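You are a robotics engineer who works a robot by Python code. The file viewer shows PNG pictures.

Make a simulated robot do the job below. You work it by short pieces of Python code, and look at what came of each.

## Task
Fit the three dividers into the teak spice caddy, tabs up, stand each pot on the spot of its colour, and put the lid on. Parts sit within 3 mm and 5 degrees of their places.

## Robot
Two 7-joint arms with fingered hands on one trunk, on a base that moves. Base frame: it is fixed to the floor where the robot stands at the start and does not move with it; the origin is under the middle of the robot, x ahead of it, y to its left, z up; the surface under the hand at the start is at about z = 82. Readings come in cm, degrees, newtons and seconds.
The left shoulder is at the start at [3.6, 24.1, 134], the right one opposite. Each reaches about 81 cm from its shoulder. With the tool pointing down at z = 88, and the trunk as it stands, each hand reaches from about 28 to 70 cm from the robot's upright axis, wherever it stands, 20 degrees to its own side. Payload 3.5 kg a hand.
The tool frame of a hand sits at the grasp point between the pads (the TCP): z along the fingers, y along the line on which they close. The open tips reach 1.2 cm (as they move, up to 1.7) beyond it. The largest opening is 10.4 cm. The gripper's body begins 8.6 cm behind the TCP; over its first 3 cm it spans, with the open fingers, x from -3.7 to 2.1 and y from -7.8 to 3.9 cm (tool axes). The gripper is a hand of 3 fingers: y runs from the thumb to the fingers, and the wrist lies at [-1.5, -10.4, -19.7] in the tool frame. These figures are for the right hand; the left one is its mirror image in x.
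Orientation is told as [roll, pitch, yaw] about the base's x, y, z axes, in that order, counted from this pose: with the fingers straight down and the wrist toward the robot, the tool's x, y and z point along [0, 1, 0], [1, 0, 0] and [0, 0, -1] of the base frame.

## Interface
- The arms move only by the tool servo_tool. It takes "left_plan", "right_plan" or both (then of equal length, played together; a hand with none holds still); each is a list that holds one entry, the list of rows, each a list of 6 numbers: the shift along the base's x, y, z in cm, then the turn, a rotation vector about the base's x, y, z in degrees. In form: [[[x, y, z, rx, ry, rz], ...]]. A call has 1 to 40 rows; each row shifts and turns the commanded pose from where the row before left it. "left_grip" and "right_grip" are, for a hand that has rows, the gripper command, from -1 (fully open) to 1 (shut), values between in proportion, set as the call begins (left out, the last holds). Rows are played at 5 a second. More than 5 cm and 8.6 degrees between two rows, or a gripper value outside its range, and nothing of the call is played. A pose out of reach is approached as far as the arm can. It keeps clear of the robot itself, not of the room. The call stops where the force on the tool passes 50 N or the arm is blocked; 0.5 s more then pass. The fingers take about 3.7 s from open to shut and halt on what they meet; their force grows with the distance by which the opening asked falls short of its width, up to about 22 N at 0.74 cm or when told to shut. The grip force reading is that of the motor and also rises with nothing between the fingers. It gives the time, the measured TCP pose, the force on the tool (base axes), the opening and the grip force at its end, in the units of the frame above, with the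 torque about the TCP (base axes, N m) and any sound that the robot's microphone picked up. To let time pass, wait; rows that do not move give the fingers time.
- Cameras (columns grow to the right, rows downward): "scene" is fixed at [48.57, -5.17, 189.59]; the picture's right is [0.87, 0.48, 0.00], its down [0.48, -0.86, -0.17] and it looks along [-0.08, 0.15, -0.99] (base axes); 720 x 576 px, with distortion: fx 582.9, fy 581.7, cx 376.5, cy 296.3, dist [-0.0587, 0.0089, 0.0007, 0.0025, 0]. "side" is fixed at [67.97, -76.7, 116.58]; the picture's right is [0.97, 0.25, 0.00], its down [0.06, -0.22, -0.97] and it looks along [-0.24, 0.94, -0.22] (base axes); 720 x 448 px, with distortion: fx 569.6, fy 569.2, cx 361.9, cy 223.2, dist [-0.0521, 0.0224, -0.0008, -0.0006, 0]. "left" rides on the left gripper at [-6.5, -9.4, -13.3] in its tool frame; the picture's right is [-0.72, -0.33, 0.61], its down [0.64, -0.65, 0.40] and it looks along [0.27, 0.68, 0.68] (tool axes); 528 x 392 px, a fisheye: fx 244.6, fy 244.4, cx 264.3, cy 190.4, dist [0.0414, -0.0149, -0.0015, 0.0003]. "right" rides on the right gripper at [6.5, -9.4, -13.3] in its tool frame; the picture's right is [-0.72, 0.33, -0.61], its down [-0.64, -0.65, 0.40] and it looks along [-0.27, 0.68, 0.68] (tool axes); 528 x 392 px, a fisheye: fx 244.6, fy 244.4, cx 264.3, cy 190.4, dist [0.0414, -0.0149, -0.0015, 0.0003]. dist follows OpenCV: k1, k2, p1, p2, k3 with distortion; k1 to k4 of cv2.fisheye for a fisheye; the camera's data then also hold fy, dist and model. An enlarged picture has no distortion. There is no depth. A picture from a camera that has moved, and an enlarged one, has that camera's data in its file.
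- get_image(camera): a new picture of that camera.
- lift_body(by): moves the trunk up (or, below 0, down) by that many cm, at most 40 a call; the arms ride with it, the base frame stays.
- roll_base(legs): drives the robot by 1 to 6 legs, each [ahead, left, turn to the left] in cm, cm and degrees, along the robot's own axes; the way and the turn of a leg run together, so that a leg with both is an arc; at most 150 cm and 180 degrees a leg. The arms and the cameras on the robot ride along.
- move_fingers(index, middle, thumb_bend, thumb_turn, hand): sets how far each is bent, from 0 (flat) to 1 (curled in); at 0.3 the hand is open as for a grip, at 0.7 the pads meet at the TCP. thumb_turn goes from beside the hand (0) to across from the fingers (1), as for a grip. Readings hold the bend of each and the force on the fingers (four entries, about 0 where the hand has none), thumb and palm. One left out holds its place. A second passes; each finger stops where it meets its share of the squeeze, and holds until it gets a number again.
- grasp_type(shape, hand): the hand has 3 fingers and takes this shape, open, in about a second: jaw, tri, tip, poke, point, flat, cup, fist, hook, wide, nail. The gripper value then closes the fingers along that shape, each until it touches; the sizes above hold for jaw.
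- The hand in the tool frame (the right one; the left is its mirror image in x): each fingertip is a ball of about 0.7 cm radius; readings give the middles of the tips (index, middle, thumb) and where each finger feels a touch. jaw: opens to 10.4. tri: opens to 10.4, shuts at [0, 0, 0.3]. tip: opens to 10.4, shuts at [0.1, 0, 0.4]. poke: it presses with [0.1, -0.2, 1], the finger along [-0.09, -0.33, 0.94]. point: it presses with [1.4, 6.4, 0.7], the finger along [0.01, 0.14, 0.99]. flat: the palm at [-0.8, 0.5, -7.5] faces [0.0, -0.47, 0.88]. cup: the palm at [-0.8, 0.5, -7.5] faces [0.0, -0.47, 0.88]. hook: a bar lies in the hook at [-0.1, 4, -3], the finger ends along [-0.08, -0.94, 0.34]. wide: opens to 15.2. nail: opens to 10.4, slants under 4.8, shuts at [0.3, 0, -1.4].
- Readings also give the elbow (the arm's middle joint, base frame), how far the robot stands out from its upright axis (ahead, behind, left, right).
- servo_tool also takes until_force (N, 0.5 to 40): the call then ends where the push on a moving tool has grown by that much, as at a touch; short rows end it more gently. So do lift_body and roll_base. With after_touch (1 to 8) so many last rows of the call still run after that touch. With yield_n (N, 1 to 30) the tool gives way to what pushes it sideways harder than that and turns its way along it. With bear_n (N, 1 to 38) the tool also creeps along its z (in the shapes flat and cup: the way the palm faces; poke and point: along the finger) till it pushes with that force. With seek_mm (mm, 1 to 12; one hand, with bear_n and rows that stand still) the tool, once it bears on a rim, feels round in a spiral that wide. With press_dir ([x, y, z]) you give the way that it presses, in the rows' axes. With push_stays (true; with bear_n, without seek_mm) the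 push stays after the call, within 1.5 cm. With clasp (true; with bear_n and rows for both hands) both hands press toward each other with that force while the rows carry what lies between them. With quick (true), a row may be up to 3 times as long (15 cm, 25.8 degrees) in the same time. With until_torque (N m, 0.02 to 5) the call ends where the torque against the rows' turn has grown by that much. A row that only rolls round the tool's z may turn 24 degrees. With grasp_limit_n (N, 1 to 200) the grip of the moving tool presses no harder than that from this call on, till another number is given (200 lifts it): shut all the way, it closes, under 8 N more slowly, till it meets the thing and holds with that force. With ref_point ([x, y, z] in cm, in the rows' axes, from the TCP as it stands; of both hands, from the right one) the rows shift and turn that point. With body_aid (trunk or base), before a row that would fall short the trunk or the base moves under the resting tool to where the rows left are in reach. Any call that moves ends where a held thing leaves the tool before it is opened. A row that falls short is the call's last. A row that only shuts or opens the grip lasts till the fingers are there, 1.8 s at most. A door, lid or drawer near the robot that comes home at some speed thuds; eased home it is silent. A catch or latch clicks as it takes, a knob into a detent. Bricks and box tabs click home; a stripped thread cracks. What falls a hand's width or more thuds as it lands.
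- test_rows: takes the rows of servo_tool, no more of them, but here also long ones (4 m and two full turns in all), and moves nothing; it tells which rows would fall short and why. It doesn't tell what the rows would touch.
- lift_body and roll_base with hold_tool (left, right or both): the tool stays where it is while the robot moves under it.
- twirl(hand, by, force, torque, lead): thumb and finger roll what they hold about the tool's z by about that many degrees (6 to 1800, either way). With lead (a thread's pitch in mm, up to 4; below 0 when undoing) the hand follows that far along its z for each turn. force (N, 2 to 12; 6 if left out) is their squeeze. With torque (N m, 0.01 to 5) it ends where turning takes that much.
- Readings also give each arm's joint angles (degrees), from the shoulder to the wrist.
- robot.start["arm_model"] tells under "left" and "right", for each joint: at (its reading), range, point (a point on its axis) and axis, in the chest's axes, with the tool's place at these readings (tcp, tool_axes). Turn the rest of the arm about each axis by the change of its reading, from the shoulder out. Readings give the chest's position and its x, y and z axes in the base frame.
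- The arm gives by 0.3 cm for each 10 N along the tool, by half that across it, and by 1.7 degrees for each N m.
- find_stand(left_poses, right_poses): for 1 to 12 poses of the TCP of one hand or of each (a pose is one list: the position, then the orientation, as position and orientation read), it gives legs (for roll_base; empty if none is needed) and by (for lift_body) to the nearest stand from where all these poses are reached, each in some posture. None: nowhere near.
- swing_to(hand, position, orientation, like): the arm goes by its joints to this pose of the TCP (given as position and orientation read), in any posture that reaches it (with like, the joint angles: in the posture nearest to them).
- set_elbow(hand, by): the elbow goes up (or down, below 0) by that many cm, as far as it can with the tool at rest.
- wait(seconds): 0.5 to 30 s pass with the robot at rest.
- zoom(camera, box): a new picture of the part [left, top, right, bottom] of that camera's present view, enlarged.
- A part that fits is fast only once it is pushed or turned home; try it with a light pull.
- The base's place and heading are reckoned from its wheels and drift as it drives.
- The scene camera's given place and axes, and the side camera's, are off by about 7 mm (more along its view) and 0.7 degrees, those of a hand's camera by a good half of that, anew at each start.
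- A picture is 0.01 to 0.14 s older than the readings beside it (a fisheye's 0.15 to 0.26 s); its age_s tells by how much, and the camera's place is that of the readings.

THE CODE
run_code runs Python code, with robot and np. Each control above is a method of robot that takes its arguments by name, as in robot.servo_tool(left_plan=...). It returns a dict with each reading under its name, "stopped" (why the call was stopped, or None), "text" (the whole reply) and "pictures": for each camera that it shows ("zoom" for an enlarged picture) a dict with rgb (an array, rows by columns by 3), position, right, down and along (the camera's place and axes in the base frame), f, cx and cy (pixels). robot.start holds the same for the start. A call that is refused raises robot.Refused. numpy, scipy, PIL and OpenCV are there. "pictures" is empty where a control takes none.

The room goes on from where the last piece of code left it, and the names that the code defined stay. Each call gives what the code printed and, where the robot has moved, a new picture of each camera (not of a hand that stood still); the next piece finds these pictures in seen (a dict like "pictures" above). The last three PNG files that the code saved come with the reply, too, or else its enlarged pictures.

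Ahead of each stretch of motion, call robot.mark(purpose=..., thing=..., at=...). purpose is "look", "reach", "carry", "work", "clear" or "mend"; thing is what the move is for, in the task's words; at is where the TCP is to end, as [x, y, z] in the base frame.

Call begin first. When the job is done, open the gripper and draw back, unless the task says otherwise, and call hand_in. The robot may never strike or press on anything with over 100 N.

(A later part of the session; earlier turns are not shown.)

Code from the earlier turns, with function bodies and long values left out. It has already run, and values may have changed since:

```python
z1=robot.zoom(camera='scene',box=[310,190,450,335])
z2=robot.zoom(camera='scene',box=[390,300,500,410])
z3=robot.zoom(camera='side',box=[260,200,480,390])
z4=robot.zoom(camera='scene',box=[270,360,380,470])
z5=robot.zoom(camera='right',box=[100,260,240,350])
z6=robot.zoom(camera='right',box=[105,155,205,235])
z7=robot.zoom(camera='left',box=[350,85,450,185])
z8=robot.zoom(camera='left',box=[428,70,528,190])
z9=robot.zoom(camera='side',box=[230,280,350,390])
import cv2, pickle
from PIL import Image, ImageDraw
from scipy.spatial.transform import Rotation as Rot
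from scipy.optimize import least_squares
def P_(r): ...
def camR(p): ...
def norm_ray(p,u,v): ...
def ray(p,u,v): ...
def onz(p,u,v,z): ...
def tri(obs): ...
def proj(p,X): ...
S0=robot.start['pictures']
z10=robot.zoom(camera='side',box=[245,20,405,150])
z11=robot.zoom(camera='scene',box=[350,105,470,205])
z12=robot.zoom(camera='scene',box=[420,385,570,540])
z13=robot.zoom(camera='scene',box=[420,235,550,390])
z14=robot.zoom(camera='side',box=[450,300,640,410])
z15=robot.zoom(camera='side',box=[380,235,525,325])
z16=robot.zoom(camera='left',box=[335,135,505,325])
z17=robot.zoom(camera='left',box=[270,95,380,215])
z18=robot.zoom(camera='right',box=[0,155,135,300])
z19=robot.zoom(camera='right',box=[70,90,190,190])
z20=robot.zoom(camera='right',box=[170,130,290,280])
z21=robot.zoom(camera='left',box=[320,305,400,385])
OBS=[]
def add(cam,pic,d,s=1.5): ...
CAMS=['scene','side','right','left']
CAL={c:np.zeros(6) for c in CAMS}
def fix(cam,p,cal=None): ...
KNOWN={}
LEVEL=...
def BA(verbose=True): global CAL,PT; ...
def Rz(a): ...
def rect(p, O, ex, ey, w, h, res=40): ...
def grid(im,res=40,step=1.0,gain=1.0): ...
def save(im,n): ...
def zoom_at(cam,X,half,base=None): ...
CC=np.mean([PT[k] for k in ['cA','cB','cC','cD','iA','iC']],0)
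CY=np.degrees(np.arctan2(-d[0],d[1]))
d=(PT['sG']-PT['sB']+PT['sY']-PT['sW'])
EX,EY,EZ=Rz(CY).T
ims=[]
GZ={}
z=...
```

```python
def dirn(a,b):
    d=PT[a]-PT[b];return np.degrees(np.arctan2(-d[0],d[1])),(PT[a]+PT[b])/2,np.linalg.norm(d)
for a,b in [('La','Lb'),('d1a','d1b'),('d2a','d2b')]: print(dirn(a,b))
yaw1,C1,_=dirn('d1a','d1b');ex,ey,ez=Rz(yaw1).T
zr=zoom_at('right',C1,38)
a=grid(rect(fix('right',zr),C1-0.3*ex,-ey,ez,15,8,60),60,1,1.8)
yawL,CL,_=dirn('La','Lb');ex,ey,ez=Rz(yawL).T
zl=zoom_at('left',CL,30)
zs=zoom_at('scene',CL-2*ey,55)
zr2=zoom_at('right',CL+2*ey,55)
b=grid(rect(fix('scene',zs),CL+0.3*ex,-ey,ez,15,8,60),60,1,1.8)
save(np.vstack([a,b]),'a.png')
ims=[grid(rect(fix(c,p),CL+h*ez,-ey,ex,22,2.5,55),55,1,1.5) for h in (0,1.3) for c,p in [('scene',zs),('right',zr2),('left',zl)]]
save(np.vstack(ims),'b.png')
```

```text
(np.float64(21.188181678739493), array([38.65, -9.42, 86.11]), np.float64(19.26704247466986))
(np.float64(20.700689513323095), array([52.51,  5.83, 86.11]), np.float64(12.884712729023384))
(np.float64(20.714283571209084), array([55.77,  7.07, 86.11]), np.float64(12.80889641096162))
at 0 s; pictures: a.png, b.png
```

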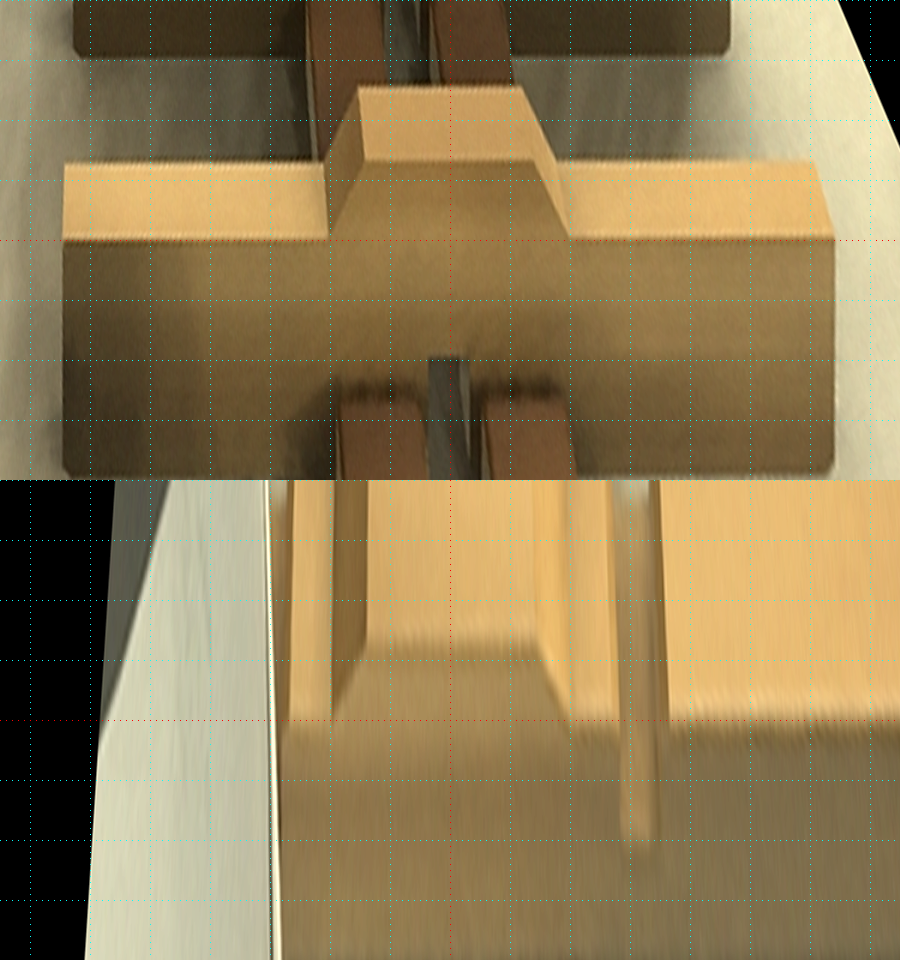

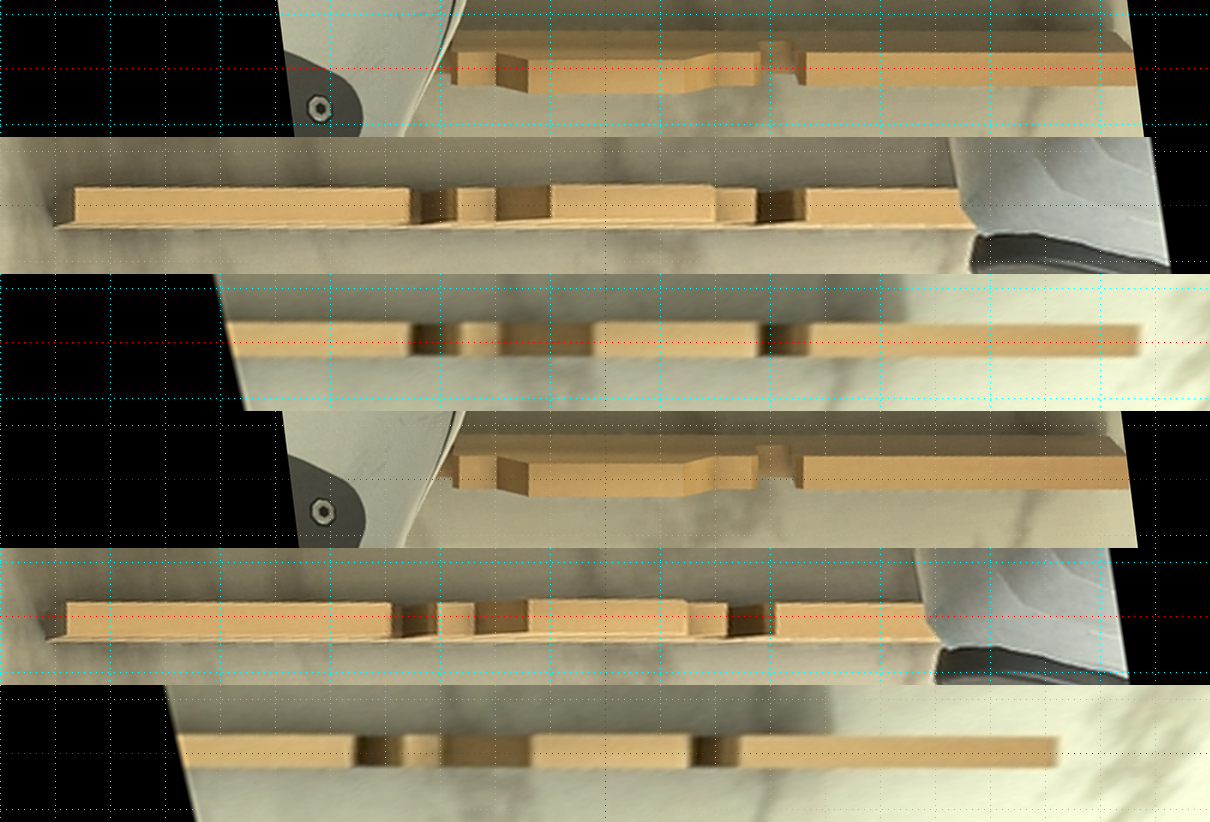

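```python
ST=dict(robot.start)
T0=np.array([[0,1,0],[1,0,0],[0,0,-1.]]).T
def Rori(o): return Rot.from_euler('xyz',o,degrees=True)
def pose(h,st=None):
    st=st or ST; return np.array(st[h+'_position'],float),Rori(st[h+'_orientation'])
def toolR(h,st=None): return pose(h,st)[1].as_matrix()@T0
def gv(w): return float(np.clip(1-2*w/10.4,-1,1))
def path_rows(p0,R0,wps,v=14.,w=32.,blend=3.0,minrows=3):
    # wps: list of (pos, ori); corners rounded, eased start and end
    P=[np.array(p0,float)]+[np.array(p,float) for p,_ in wps]
    Rs=[R0]+[o if isinstance(o,Rot) else Rori(o) for _,o in wps]
    Q=np.array([np.r_[p,(r*R0.inv()).as_rotvec(degrees=True)] for p,r in zip(P,Rs)])
    seg=np.array([max(np.linalg.norm(b[:3]-a[:3])/v,np.linalg.norm(b[3:]-a[3:])/w,1e-3) for a,b in zip(Q[:-1],Q[1:])])
    t=np.r_[0,np.cumsum(seg)];T=t[-1]
    lin=lambda s:np.array([np.interp(s,t,Q[:,k]) for k in range(6)])
    def f(s):
        for i in range(1,len(t)-1):
            b=min(blend/v,seg[i-1]*.5,seg[i]*.5)
            if abs(s-t[i])<b:
                u=(s-t[i]+b)/(2*b);return (1-u)**2*lin(t[i]-b)+2*u*(1-u)*Q[i]+u*u*lin(t[i]+b)
        return lin(s)
    n=int(min(40,max(minrows,np.ceil(T*5)+3)))
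    vel=np.minimum(1,np.minimum(np.arange(n)+.7,np.arange(n)[::-1]+.5)/3.2);ss=np.r_[0,np.cumsum(vel)]/vel.sum()*T
    q=np.array([f(s) for s in ss]);rows=[]
    for a,b in zip(q[:-1],q[1:]):
        dr=(Rot.from_rotvec(b[3:],degrees=True)*Rot.from_rotvec(a[3:],degrees=True).inv()).as_rotvec(degrees=True)
        rows.append([float(x) for x in np.r_[b[:3]-a[:3],dr]])
    return rows
def show(h,r=None):
    r=r or ST
    print(h,'t',r['time_s'],'stop',r['stopped'],'| pos',r[h+'_position'],'ori',r[h+'_orientation'],'F',r[h+'_wrist_force'],'T',r[h+'_wrist_torque'],'gap',r[h+'_finger_gap'],'gf',r[h+'_finger_force'])
    print('   tips',r.get(h+'_fingertips'),'ff',r.get(h+'_finger forces'),'q',r.get(h+'_joint angles'),'elbow',r.get(h+'_elbow'))
    ex=[k for k in r if k not in robot.start and not k.startswith('left' if h=='right' else 'right')]
    for k in ex: print('   ',k,r[k])
def upd(r):
    global ST,LAST
    LAST=r; ST={**{k:v for k,v in ST.items() if k in robot.start},**r}; return r
def servo(h,rows,grip=None,quiet=False,**kw):
    a={h+'_plan':[rows]}
    if grip is not None: a[h+'_grip']=grip
    r=upd(robot.servo_tool(**a,**kw))
    if not quiet: show(h)
    return r
def go(h,wps,grip=None,v=14.,w=32.,blend=3.0,tail=0,**kw):
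    rows=path_rows(*pose(h),wps,v,w,blend)+[[0.]*6]*tail
    return servo(h,rows,grip,**kw)
def test(h,wps):
    p,R=pose(h);rows=[]
    for q,o in wps:
        R2=Rori(o);rows.append([float(x) for x in np.r_[np.array(q)-p,(R2*R.inv()).as_rotvec(degrees=True)]]);p,R=np.array(q,float),R2
    print(h,robot.test_rows(**{h+'_plan':[rows]})['text'])
Y=lambda a:[0,0,a]
test('right',[([38.65,-9.42,91],Y(21.2)),([38.65,-9.42,86.6],Y(21.2)),([38.65,-9.42,97],Y(21.2)),([36.55,15.46,97],Y(20.4)),([36.55,15.46,87.9],Y(20.4)),([36.55,15.46,94],Y(20.4)),
 ([52.5,5.83,94],Y(20.7)),([52.5,5.83,87],Y(20.7)),([52.5,5.83,97],Y(20.7)),([37.65,12.5,97],Y(110.4)),([37.65,12.5,88],Y(110.4)),([37.65,12.5,94],Y(110.4)),
 ([55.8,7,94],Y(20.7)),([55.8,7,87],Y(20.7)),([55.8,7,97],Y(20.7)),([35.45,18.4,97],Y(110.4)),([35.45,18.4,88],Y(110.4)),([35.45,18.4,97],Y(110.4)),([72.7,-4.7,92],Y(20)),([72.7,-4.7,85.5],Y(20))])
test('left',[([55.8,7,94],Y(20.7)),([55.8,7,87],Y(20.7)),([55.8,7,97],Y(20.7)),([35.45,18.4,97],Y(-69.6)),([35.45,18.4,88],Y(-69.6))])
```

```text
right right hand would fall short: row 2, 3, 10, 11, 12, 13, 16, 17, 18, 19, 20 (row 2: joint 5 at its end (1 is at the shoulder); short by 4.5 cm and 1.0 degrees; the last pose is in reach with the trunk moved by -30.0 cm; with body_aid the robot looks for a place from which the rows are in reach)
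right fingertips at the last pose, as now bent (base frame): [[77.8, -2.2, 85.3], [78.5, -3.8, 85.2], [67.0, -6.8, 85.3]]
left every row is in reach
left fingertips at the last pose, as now bent (base frame): [[36.9, 12.7, 87.6], [38.5, 13.2, 87.5], [33.4, 23.8, 87.7]]
at 0 s; pictures: scene, side
```

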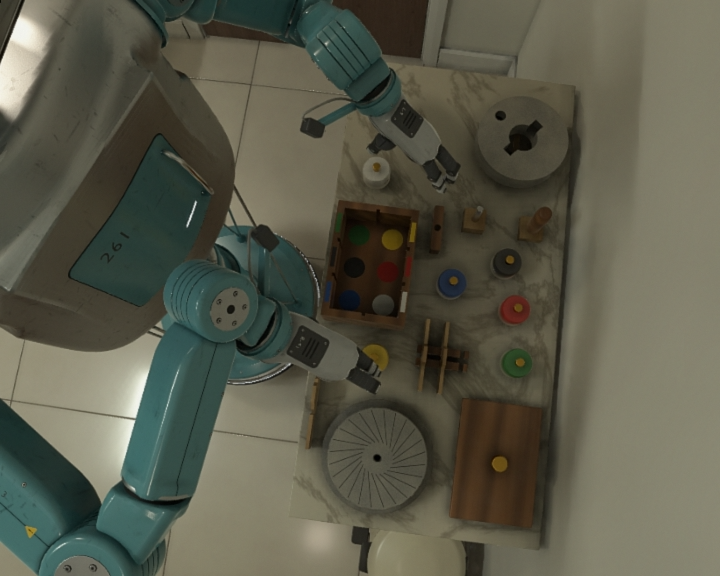

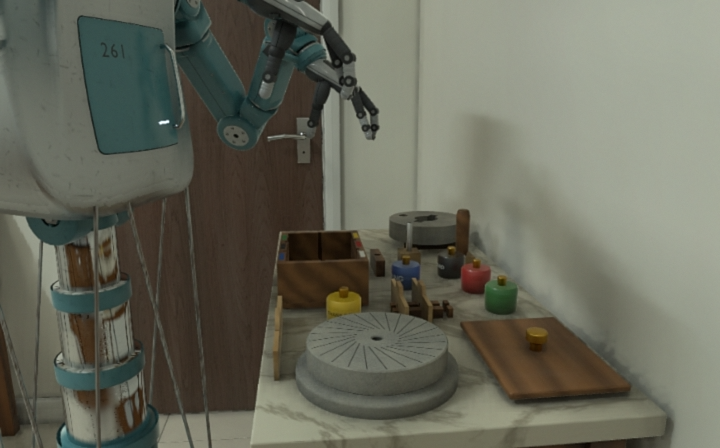

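```python
AM=robot.start['arm_model']
def fk(h,q,st=None,dz=0,pts=False):
    st=st or ST;m=AM[h];R=np.eye(3);t=np.zeros(3);J=[]
    for i in range(7):
        p=np.array(m['point'][i]);a=np.array(m['axis'][i]);a/=np.linalg.norm(a)
        J.append(R@p+t)
        Ri=Rot.from_rotvec(a*np.radians(q[i]-m['at'][i])).as_matrix()
        t=t+R@(p-Ri@p);R=R@Ri
    C=np.array(st['chest axes']).T;c=np.array(st['chest position'])+[0,0,dz]
    P=c+C@(R@np.array(m['tcp'])+t);Rt=C@R@np.array(m['tool_axes']).T
    if pts: return P,Rt,np.array([c+C@j for j in J])
    return P,Rt
for h in ('left','right'):
    P,Rt,J=fk(h,ST[h+'_joint angles'],pts=True);print(P,ST[h+'_position'],J[3],ST[h+'_elbow'],J[5])
def ik(h,p,o,q0,dz=0,wm=0.02):
    rg=np.array(AM[h]['range']);Rt=Rori(o).as_matrix()@T0;mid=rg.mean(1);hw=(rg[:,1]-rg[:,0])/2
    def r(q):
        P,R=fk(h,q,dz=dz);return np.r_[P-p,Rot.from_matrix(R@Rt.T).as_rotvec(degrees=True)*.5,((q-mid)/hw)**4*wm*10]
    s=least_squares(r,np.clip(q0,rg[:,0]+1,rg[:,1]-1),bounds=(rg[:,0],rg[:,1]),max_nfev=60)
    return s.x,np.linalg.norm(s.fun[:6]),np.min(np.minimum(s.x-rg[:,0],rg[:,1]-s.x))
np.set_printoptions(precision=1)
for p,y in [([38.65,-9.42,86.6],21),([36.55,15.46,97],20.4),([36.55,15.46,88],20.4),([52.5,5.83,87],20.7),([37.65,12.5,88],110.4),([72.7,-4.7,85.5],20)]:
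  for dz in (0,-10):
    for q0 in ([60,20,-60,100,-130,100,-88],[30,30,-30,100,30,-90,0]):
        q,e,m=ik('right',np.array(p),Y(y),np.array(q0,float),dz);print(p,y,dz,q,round(e,2),round(m),fk('right',q,dz=dz,pts=True)[2][3])
np.set_printoptions(precision=2)
```

```text
[ 36.57  26.82 108.59] [36.54, 26.8, 108.66] [  9.62  40.96 109.57] [9.75, 40.54, 109.65] [ 26.15  28.37 128.33]
[ 40.92  -2.8  116.36] [40.99, -2.85, 116.29] [ 32.74 -31.64 130.53] [32.93, -31.92, 130.33] [ 30.49  -4.29 136.1 ]
[38.65, -9.42, 86.6] 21 0 [  64.8   33.5 -111.3  106.1 -164.    54.7  -95.7] 1.62 0 [ 26.8 -38.3 120.8]
[38.65, -9.42, 86.6] 21 0 [ 21.4  31.6 -59.4 107.4   7.1 -61.2  44.5] 0.0 37 [ 13.8 -37.6 109. ]
[38.65, -9.42, 86.6] 21 -10 [  66.3   40.9  -99.4  123.3 -158.2   67.5 -103.4] 0.0 6 [ 25.6 -41.5 112.8]
[38.65, -9.42, 86.6] 21 -10 [ 38.   38.3 -67.3 123.3  18.3 -75.6  53.5] 0.0 21 [ 19.2 -40.5 104.1]
[36.55, 15.46, 97] 20.4 0 [  77.4  -10.4 -110.1   89.9 -144.3   73.6  -83.7] 0.0 13 [ 31.6 -15.8 125.5]
[36.55, 15.46, 97] 20.4 0 [ 57.9  -6.6 -91.6  89.9  19.6 -83.5  77.2] 0.0 16 [ 28.  -17.6 117.2]
[36.55, 15.46, 97] 20.4 -10 [  92.7   -9.6 -103.9   98.3 -129.9   77.6  -83.4] 0.0 13 [ 33.  -16.2 123.5]
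[36.55, 15.46, 97] 20.4 -10 [ 84.3  -8.  -97.3  98.3  43.8 -84.3  90.3] 0.0 15 [ 32.8 -16.9 119.5]
[36.55, 15.46, 88] 20.4 0 [  65.2  -12.5 -115.4   75.9 -153.9   65.2  -84. ] 0.0 10 [ 28.7 -14.9 119.7]
[36.55, 15.46, 88] 20.4 0 [ 41.5  -7.9 -86.4  75.9   4.  -71.9  69.4] 0.0 15 [ 22.3 -16.9 111.3]
[36.55, 15.46, 88] 20.4 -10 [  78.8  -10.2 -109.5   91.1 -143.    74.3  -83.7] 0.0 13 [ 31.8 -15.9 116.2]
[36.55, 15.46, 88] 20.4 -10 [ 60.6  -6.7 -92.5  91.1  22.1 -84.1  78.8] 0.0 16 [ 28.7 -17.5 108.3]
[52.5, 5.83, 87] 20.7 0 [  68.1   -2.5 -110.6   55.2 -141.7   40.2 -108.7] 0.0 21 [ 30.6 -19.9 120.7]
[52.5, 5.83, 87] 20.7 0 [ 53.7  -1.  -81.5  55.2  23.2 -48.3  52.1] 0.0 22 [ 27.4 -20.6 115.5]
[52.5, 5.83, 87] 20.7 -10 [  80.6    4.  -107.7   74.1 -134.8   51.3 -107.8] 0.0 27 [ 33.1 -23.3 117. ]
[52.5, 5.83, 87] 20.7 -10 [ 63.4   5.4 -81.7  74.1  31.2 -62.9  54.8] 0.0 28 [ 30.3 -23.9 109.7]
[37.65, 12.5, 88] 110.4 0 [  86.6  -14.3 -147.    64.  -164.   -23.2 -113.1] 2.63 0 [ 32.1 -14.9 128.7]
[37.65, 12.5, 88] 110.4 0 [ 54.4  -4.5 -81.8  53.7  86.6 -55.9 -64.8] 0.0 18 [ 27.4 -18.7 116. ]
[37.65, 12.5, 88] 110.4 -10 [ 104.2  -17.3 -147.    72.2 -163.4  -29.4 -101.5] 0.01 0 [ 31.9 -13.4 127.5]
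[37.65, 12.5, 88] 110.4 -10 [ 64.3   1.5 -81.7  72.2  87.8 -61.2 -48.7] 0.0 24 [ 30.5 -21.8 110.1]
[72.7, -4.7, 85.5] 20 0 [  66.6   -6.8 -106.    12.1  -91.    19.2 -172. ] 8.77 0 [ 30.  -17.6 120.4]
[72.7, -4.7, 85.5] 20 0 [ 62.2  -7.5 -60.3  11.4  48.9 -23.6   1.5] 8.77 9 [ 29.9 -17.5 120.4]
[72.7, -4.7, 85.5] 20 -10 [  75.5   -6.1 -103.4   15.3  -90.3   29.2 -172. ] 5.29 0 [ 31.9 -17.9 114.7]
[72.7, -4.7, 85.5] 20 -10 [ 69.5  -9.4 -39.9  11.4  35.3 -35.   -3.3] 5.25 9 [ 31.6 -17.2 114.6]
at 0 s; pictures: none, as the robot has not moved
```

```python
q1,e,m=ik('right',np.array([38.65,-9.42,97]),Y(21.2),np.array([30,30,-60,110,10,-70,50.]));print(q1,e,m)
q0=np.array(ST['right_joint angles'])
for s in np.linspace(0,1,11):
    P,R,J=fk('right',q0+(q1-q0)*s,pts=True);print(round(s,1),P,P+R@[6.5,-9.4,-13.3],J[3])
```

```text
[ 49.01  40.92 -79.17 123.78  20.66 -72.96  62.2 ] 0.0006576470256243662 20.21747957297798
0.0 [ 40.92  -2.8  116.36] [ 31.53   3.7  129.66] [ 32.74 -31.64 130.53]
0.1 [ 34.44   2.92 113.69] [ 30.95   4.47 130.81] [ 32.17 -32.7  128.8 ]
0.2 [ 28.21   7.74 115.22] [ 32.26   4.05 131.88] [ 31.46 -33.74 127.13]
0.3 [ 24.95  11.22 119.87] [ 35.03   2.57 131.31] [ 30.62 -34.78 125.54]
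0.4 [ 26.03  13.03 125.13] [ 37.76   0.38 128.32] [ 29.66 -35.8  124.05]
0.5 [ 30.97  12.99 128.21] [ 38.77  -1.98 123.48] [ 28.58 -36.8  122.65]
0.6 [ 37.69  11.1  127.28] [ 37.37  -4.   118.37] [ 27.4  -37.79 121.37]
0.7 [ 43.5    7.53 122.04] [ 34.23  -5.32 114.53] [ 26.13 -38.76 120.21]
0.8 [ 46.13   2.62 113.77] [ 30.88  -5.94 112.47] [ 24.78 -39.7  119.17]
0.9 [ 44.44  -3.17 104.64] [ 28.58  -6.22 111.49] [ 23.36 -40.63 118.28]
1.0 [38.65 -9.42 97.  ] [ 27.54  -6.76 110.3 ] [ 21.89 -41.54 117.52]
at 0 s; pictures: none, as the robot has not moved
```

```python
robot.mark(purpose='reach',thing='long divider',at=[38.65,-9.42,86.6])
q1,e,m=ik('right',np.array([38.65,-9.42,95]),Y(21.2),q1)
r=upd(robot.swing_to(hand='right',position=[38.65,-9.42,95.0],orientation=[0,0,21.2],like=[float(x) for x in q1]))
show('right');print(r['text'])
```

```text
right t 4.2 stop None | pos [38.63, -9.34, 94.93] ori [-0.3, 0.0, 21.1] F [0.1, -0.5, -0.9] T [-0.01, 0.02, 0.02] gap 10.38 gf 0.1
   tips [[0.56, 5.87, 0.31], [-1.13, 5.89, 0.42], [-0.06, -5.91, 0.17]] ff [0.0, 0.0, 0.0, 0.0, 0.0, 0.0] q [40.8, 39.0, -73.0, 121.0, 17.0, -72.2, 57.1] elbow [19.7, -40.7, 114.51]
time_s: 4.2
left_position: [36.54, 26.8, 108.66]
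left_orientation: [0.1, 0.1, 0.0]
left_wrist_force: [0.1, -0.2, 0.2]
left_wrist_torque: [-0.04, 0.01, 0.01]
left_finger_gap: 10.39
left_finger_force: 0.1
left_shape: jaw
left_bend: [0.3, 0.3, 0.3, 0.97]
left_finger forces: [0.0, 0.1, 0.0, 0.1, 0.0, 0.1]
left_fingertips: [[-0.66, 5.83, 0.28], [1.12, 5.89, 0.36], [-0.04, -5.92, 0.24]]
left_joint angles: [9.7, 34.1, -3.5, 143.8, 28.3, -105.6, 30.1]
left_elbow: [9.75, 40.54, 109.65]
right_position: [38.63, -9.34, 94.93]
right_orientation: [-0.3, 0.0, 21.1]
right_wrist_force: [0.1, -0.5, -0.9]
right_wrist_torque: [-0.01, 0.02, 0.02]
right_finger_gap: 10.38
right_finger_force: 0.1
right_shape: jaw
right_bend: [0.3, 0.3, 0.3, 0.97]
right_finger forces: [0.0, 0.0, 0.0, 0.0, 0.0, 0.0]
right_fingertips: [[0.56, 5.87, 0.31], [-1.13, 5.89, 0.42], [-0.06, -5.91, 0.17]]
right_joint angles: [40.8, 39.0, -73.0, 121.0, 17.0, -72.2, 57.1]
right_elbow: [19.7, -40.7, 114.51]
trunk travel left (down, up): [-43.6, 31.9]
robot x, y, heading: [-0.08, 0.04, -0.2]
stands out: [46.4, 24.0, 47.9, 47.7]
chest position: [1.67, 0.14, 134.2]
chest axes: [[0.999, 0.0, -0.0448], [0.0, 1.0, 0.0], [0.0448, 0.0, 0.999]]
at 4 s; pictures: scene, right, side
```

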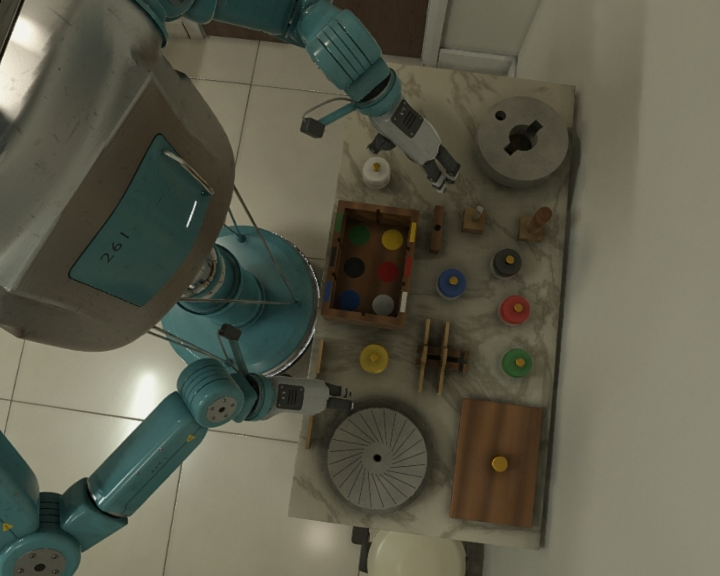

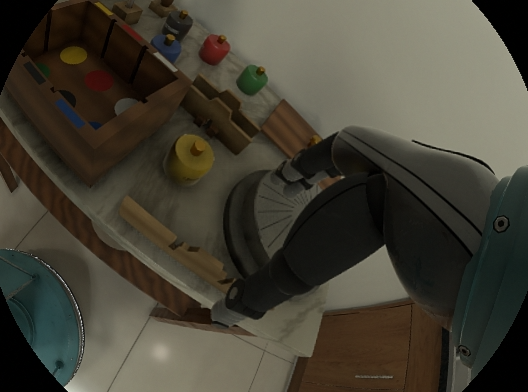

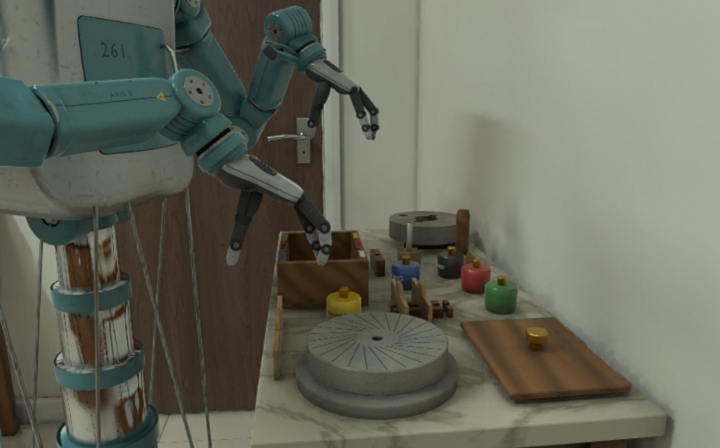

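```python
def tipsW(h,st=None):
    st=st or ST;return pose(h,st)[0]+np.array(st[h+'_fingertips'])@toolR(h,st).T
def overlay(cam,p,pts=(),balls=(),lines=(),gain=1.5,scale=1):
    q=fix(cam,p);im=np.clip(q['rgb'].astype(float)*gain,0,255).astype(np.uint8)
    im=cv2.resize(im,None,fx=scale,fy=scale,interpolation=cv2.INTER_CUBIC)
    I=lambda uv:tuple(int(round(((x+.5)*scale-.5)*16)) for x in np.clip(uv,-5000,5000))
    for X in pts:
        cv2.circle(im,I(proj(q,X)[0]),24,(255,0,0),-1,cv2.LINE_AA,4)
    for X,rr in balls:
        d=X-q['position'];d/=np.linalg.norm(d);a=np.cross(d,[0.3,0.1,1]);a/=np.linalg.norm(a);b=np.cross(d,a)
        for t in np.linspace(0,6.28,30): cv2.circle(im,I(proj(q,X+rr*(a*np.cos(t)+b*np.sin(t)))[0]),10,(255,0,0),-1,cv2.LINE_AA,4)
    for A,B in lines:
        n=max(2,int(np.linalg.norm(np.array(A)-B)*5))
        for uv in proj(q,np.linspace(A,B,n)): cv2.circle(im,I(uv),10,(0,255,0),-1,cv2.LINE_AA,4)
    return im
za=zoom_at('side',[38.6,-9.4,94],85)
save(overlay('side',za,balls=[(t,.7) for t in tipsW('right')],pts=[PT['La'],PT['Lb']],scale=1.5),'a.png')
zb=P_(robot.zoom(camera='right',box=[112,185,242,315]))
zc=P_(robot.zoom(camera='right',box=[145,15,285,165]))
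save(overlay('right',zb,pts=list(PT.values()),scale=2),'b.png')
save(overlay('right',zc,pts=list(PT.values()),scale=2),'c.png')
```

```text
at 4 s; pictures: a.png, b.png, c.png
```

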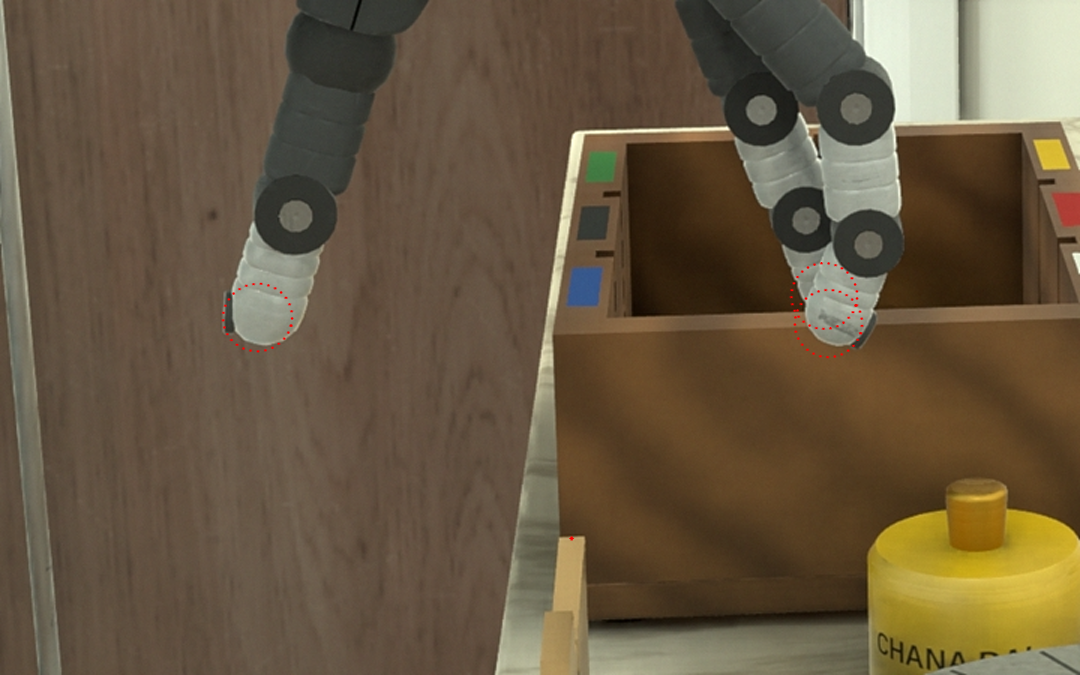

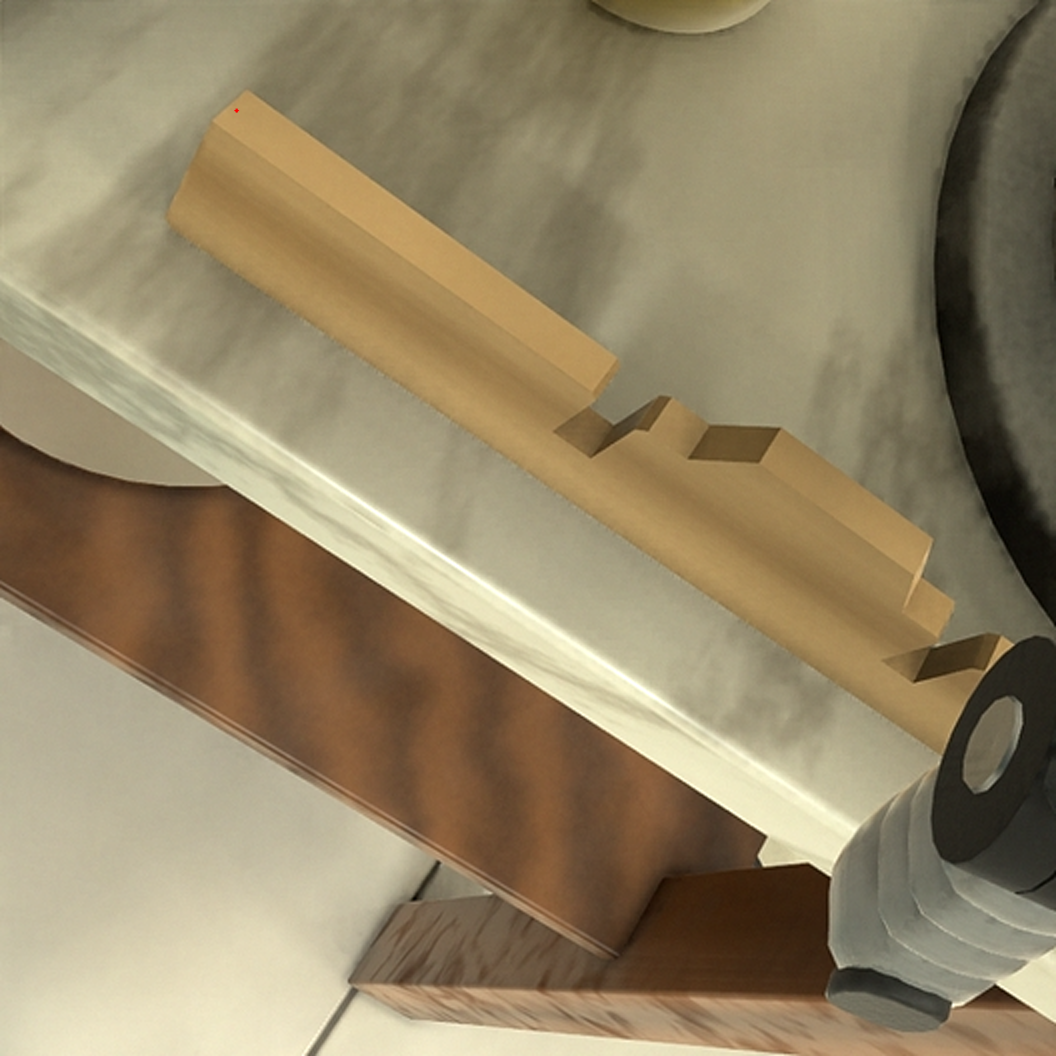

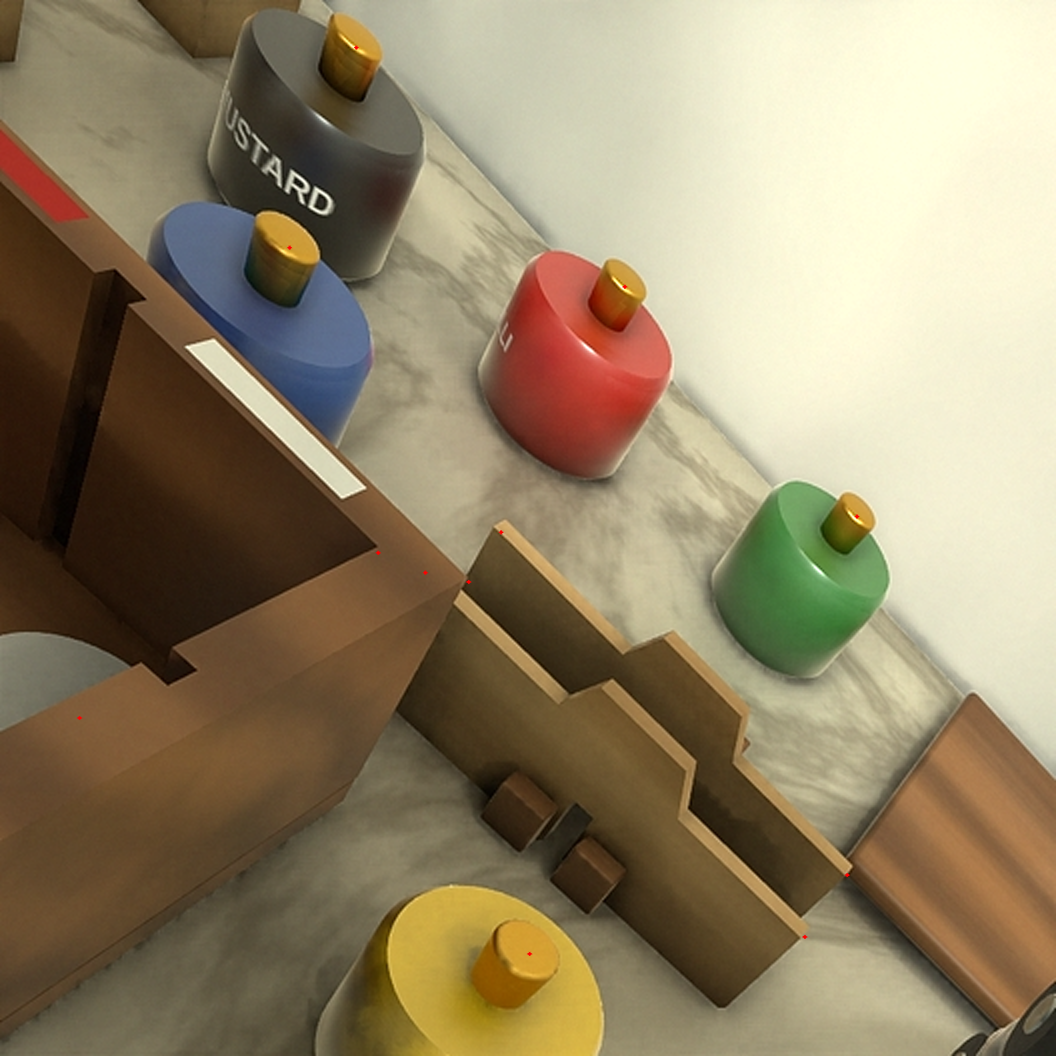

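```python
def adds(cam,pic,d,scale,s=1.5): add(cam,pic,{k:((u+.5)/scale-.5,(v+.5)/scale-.5) for k,(u,v) in d.items()},s)
adds('right',zb,dict(La=(230.5,107)),2,1.0)
adds('right',zc,dict(kK=(356,40),kB=(287,239),kR=(624,281),kG=(856,512),kY=(526.5,949),cC=(467,577),iC=(377,547),d2a=(500,525),d2b=(848,869),d1b=(804,930)),2,1.0)
t=tipsW('right');KNOWN['t1t']=(t[2],.06);KNOWN['t1m']=(t[1],.06)
adds('side',za,dict(t1t=(265,313),t1m=(836,315)),1.5,2)
t=tipsW('right',robot.start);KNOWN['t0t']=(t[2],.06);KNOWN['t0m']=(t[1],.06)
t=tipsW('left',robot.start);KNOWN['l0t']=(t[2],.06);KNOWN['l0i']=(t[0],.06)
add('side',z10,dict(t0t=(154,254),t0m=(432,259),l0t=(310,396),l0i=(514,402)),2)
BA()
zs=zoom_at('scene',CL,80)
yawL,CL,_=dirn('La','Lb');ex,ey,ez=Rz(yawL).T;print(yawL,CL)
ims=[grid(rect(fix(c,p),CL,-ey,ex,22,2.5,55),55,1,1.5) for c,p in [('scene',zs),('right',zr2),('right',zb),('left',zl)]]
save(np.vstack(ims),'b.png')
zd=P_(robot.zoom(camera='right',box=[195,140,365,335]))
save(overlay('right',zd,balls=[(t,.65) for t in tipsW('right')],scale=2),'c.png')
```

```text
rms 0.5551039876589821
  big side cA [ 3.33 -0.01]
  big left cC [-2.58 -0.23]
scene [ 0.44  0.1   0.61  0.03 -0.14  0.32] [0.18 0.19 0.12 0.33 0.32 0.18]
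side [-0.03 -0.36  0.13  0.25  0.31  0.48] [0.09 0.12 0.1  0.18 0.14 0.16]
right [-0.04 -0.15 -0.1  -0.25  0.36  0.52] [0.1  0.12 0.09 0.12 0.11 0.1 ]
left [ 0.16  0.02 -0.14  0.02  0.   -0.61] [0.15 0.13 0.13 0.14 0.16 0.1 ]
La [34.97 -0.46 86.02] [0.09 0.15 0.09]
Lb [ 41.96 -18.35  86.02] [0.09 0.14 0.09]
cA [25.88 22.64 89.99] [0.11 0.19 0.08]
cB [39.54 27.74 89.98] [0.11 0.2  0.08]
cC [46.82  8.18 89.98] [0.08 0.16 0.08]
cD [33.23  3.06 89.99] [0.09 0.15 0.08]
d1a [49.99 11.83 86.04] [0.08 0.17 0.09]
d1b [54.55 -0.16 86.04] [0.07 0.15 0.09]
d2a [53.25 13.04 86.05] [0.08 0.17 0.09]
d2b [57.78  1.1  86.04] [0.07 0.16 0.09]
iA [27.54 21.86 89.99] [0.11 0.18 0.08]
iC [45.1   8.91 89.98] [0.08 0.16 0.08]
iD [33.96  4.71 89.99] [0.09 0.16 0.08]
kB [50.68 19.87 87.58] [0.08 0.19 0.08]
kG [67.55 12.4  87.58] [0.08 0.18 0.09]
kK [57.86 28.1  87.58] [0.09 0.21 0.08]
kL [72.44 -4.67 86.06] [0.09 0.17 0.12]
kR [63.03 20.93 87.57] [0.09 0.19 0.09]
kW [28.32 32.4  87.58] [0.12 0.21 0.09]
kY [44.7   1.11 87.57] [0.07 0.15 0.08]
l0i [ 42.39  26.14 108.36] [0.06 0.06 0.06]
l0t [ 30.63  26.76 108.41] [0.06 0.06 0.05]
mill [ 53.33 -13.75  87.03] [0.08 0.14 0.11]
sB [35.58  8.4  83.48] [0.1  0.17 0.14]
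sG [31.19 20.23 83.48] [0.11 0.19 0.14]
sK [33.36 14.3  83.48] [0.1  0.18 0.14]
sR [39.24 16.51 83.48] [0.1  0.18 0.14]
sW [41.47 10.59 83.48] [0.1  0.17 0.14]
sY [37.04 22.4  83.48] [0.11 0.2  0.14]
t0m [ 46.86  -4.   115.88] [0.05 0.06 0.05]
t0t [ 35.06  -2.91 116.13] [0.05 0.06 0.05]
t1m [44.53 -8.27 94.55] [0.05 0.06 0.05]
t1t [ 33.15 -11.52  94.76] [0.05 0.06 0.05]
21.339229039055805 [38.47 -9.41 86.02]
at 4 s; pictures: b.png, c.png
```

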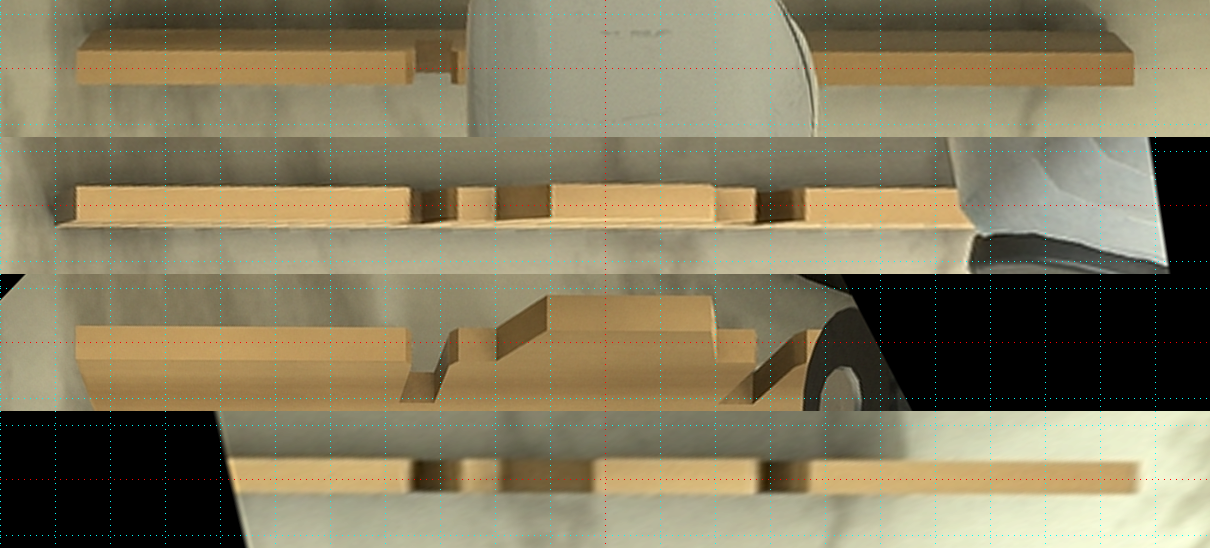

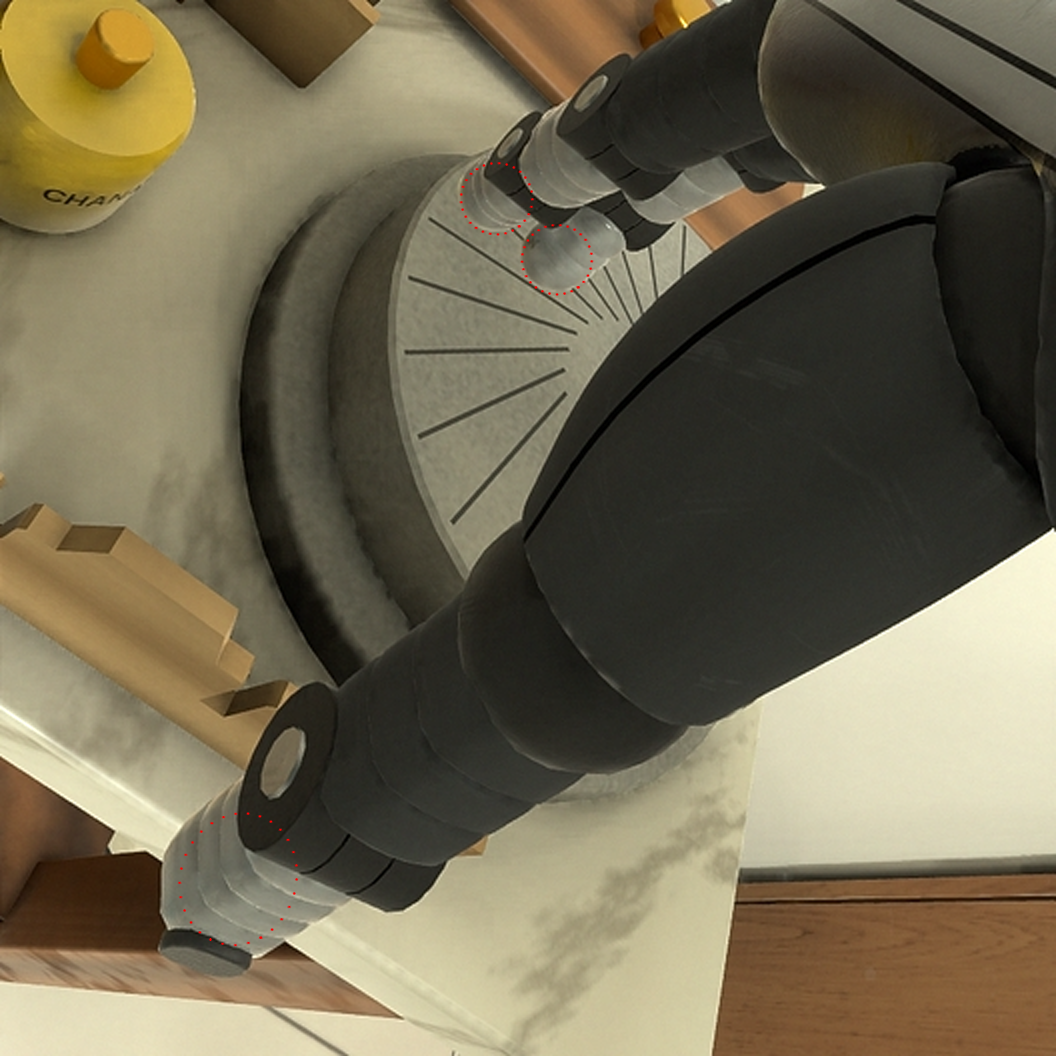

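```python
robot.mark(purpose='reach',thing='long divider',at=[38.47,-9.41,86.7])
r=go('right',[([38.47,-9.41,86.7],Y(21.3))],grip=gv(2.2),v=3.5)
za=zoom_at('side',[38.5,-9.4,88],60)
save(overlay('side',za,balls=[(t,.65) for t in tipsW('right')],pts=[PT['La'],PT['Lb']],scale=1.5),'a.png')
ze=zoom_at('right',[38.5,-9.4,86],55)
save(overlay('right',ze,balls=[(t,.65) for t in tipsW('right')],scale=1.5),'b.png')
print((tipsW('right')-CL)@Rz(yawL))
```

```text
right t 7.4 stop None | pos [38.43, -9.46, 86.73] ori [0.2, 0.0, 21.2] F [0.3, -0.5, 1.2] T [0.03, 0.0, -0.02] gap 2.38 gf 0.1
   tips [[0.56, 1.82, 0.4], [-1.14, 1.84, 0.31], [0.01, -1.98, 0.37]] ff [0.0, 0.0, 0.0, 0.0, 0.1, 0.0] q [34.6, 36.2, -76.3, 107.8, 8.6, -59.6, 58.9] elbow [17.87, -39.82, 112.61]
    right joints allow a turn about the tool's z of [100.0, -50.0]
[[ 1.77  0.52  0.31]
 [ 1.78 -1.18  0.4 ]
 [-2.03 -0.02  0.34]]
at 7 s; pictures: scene, right, side, a.png, b.png
```

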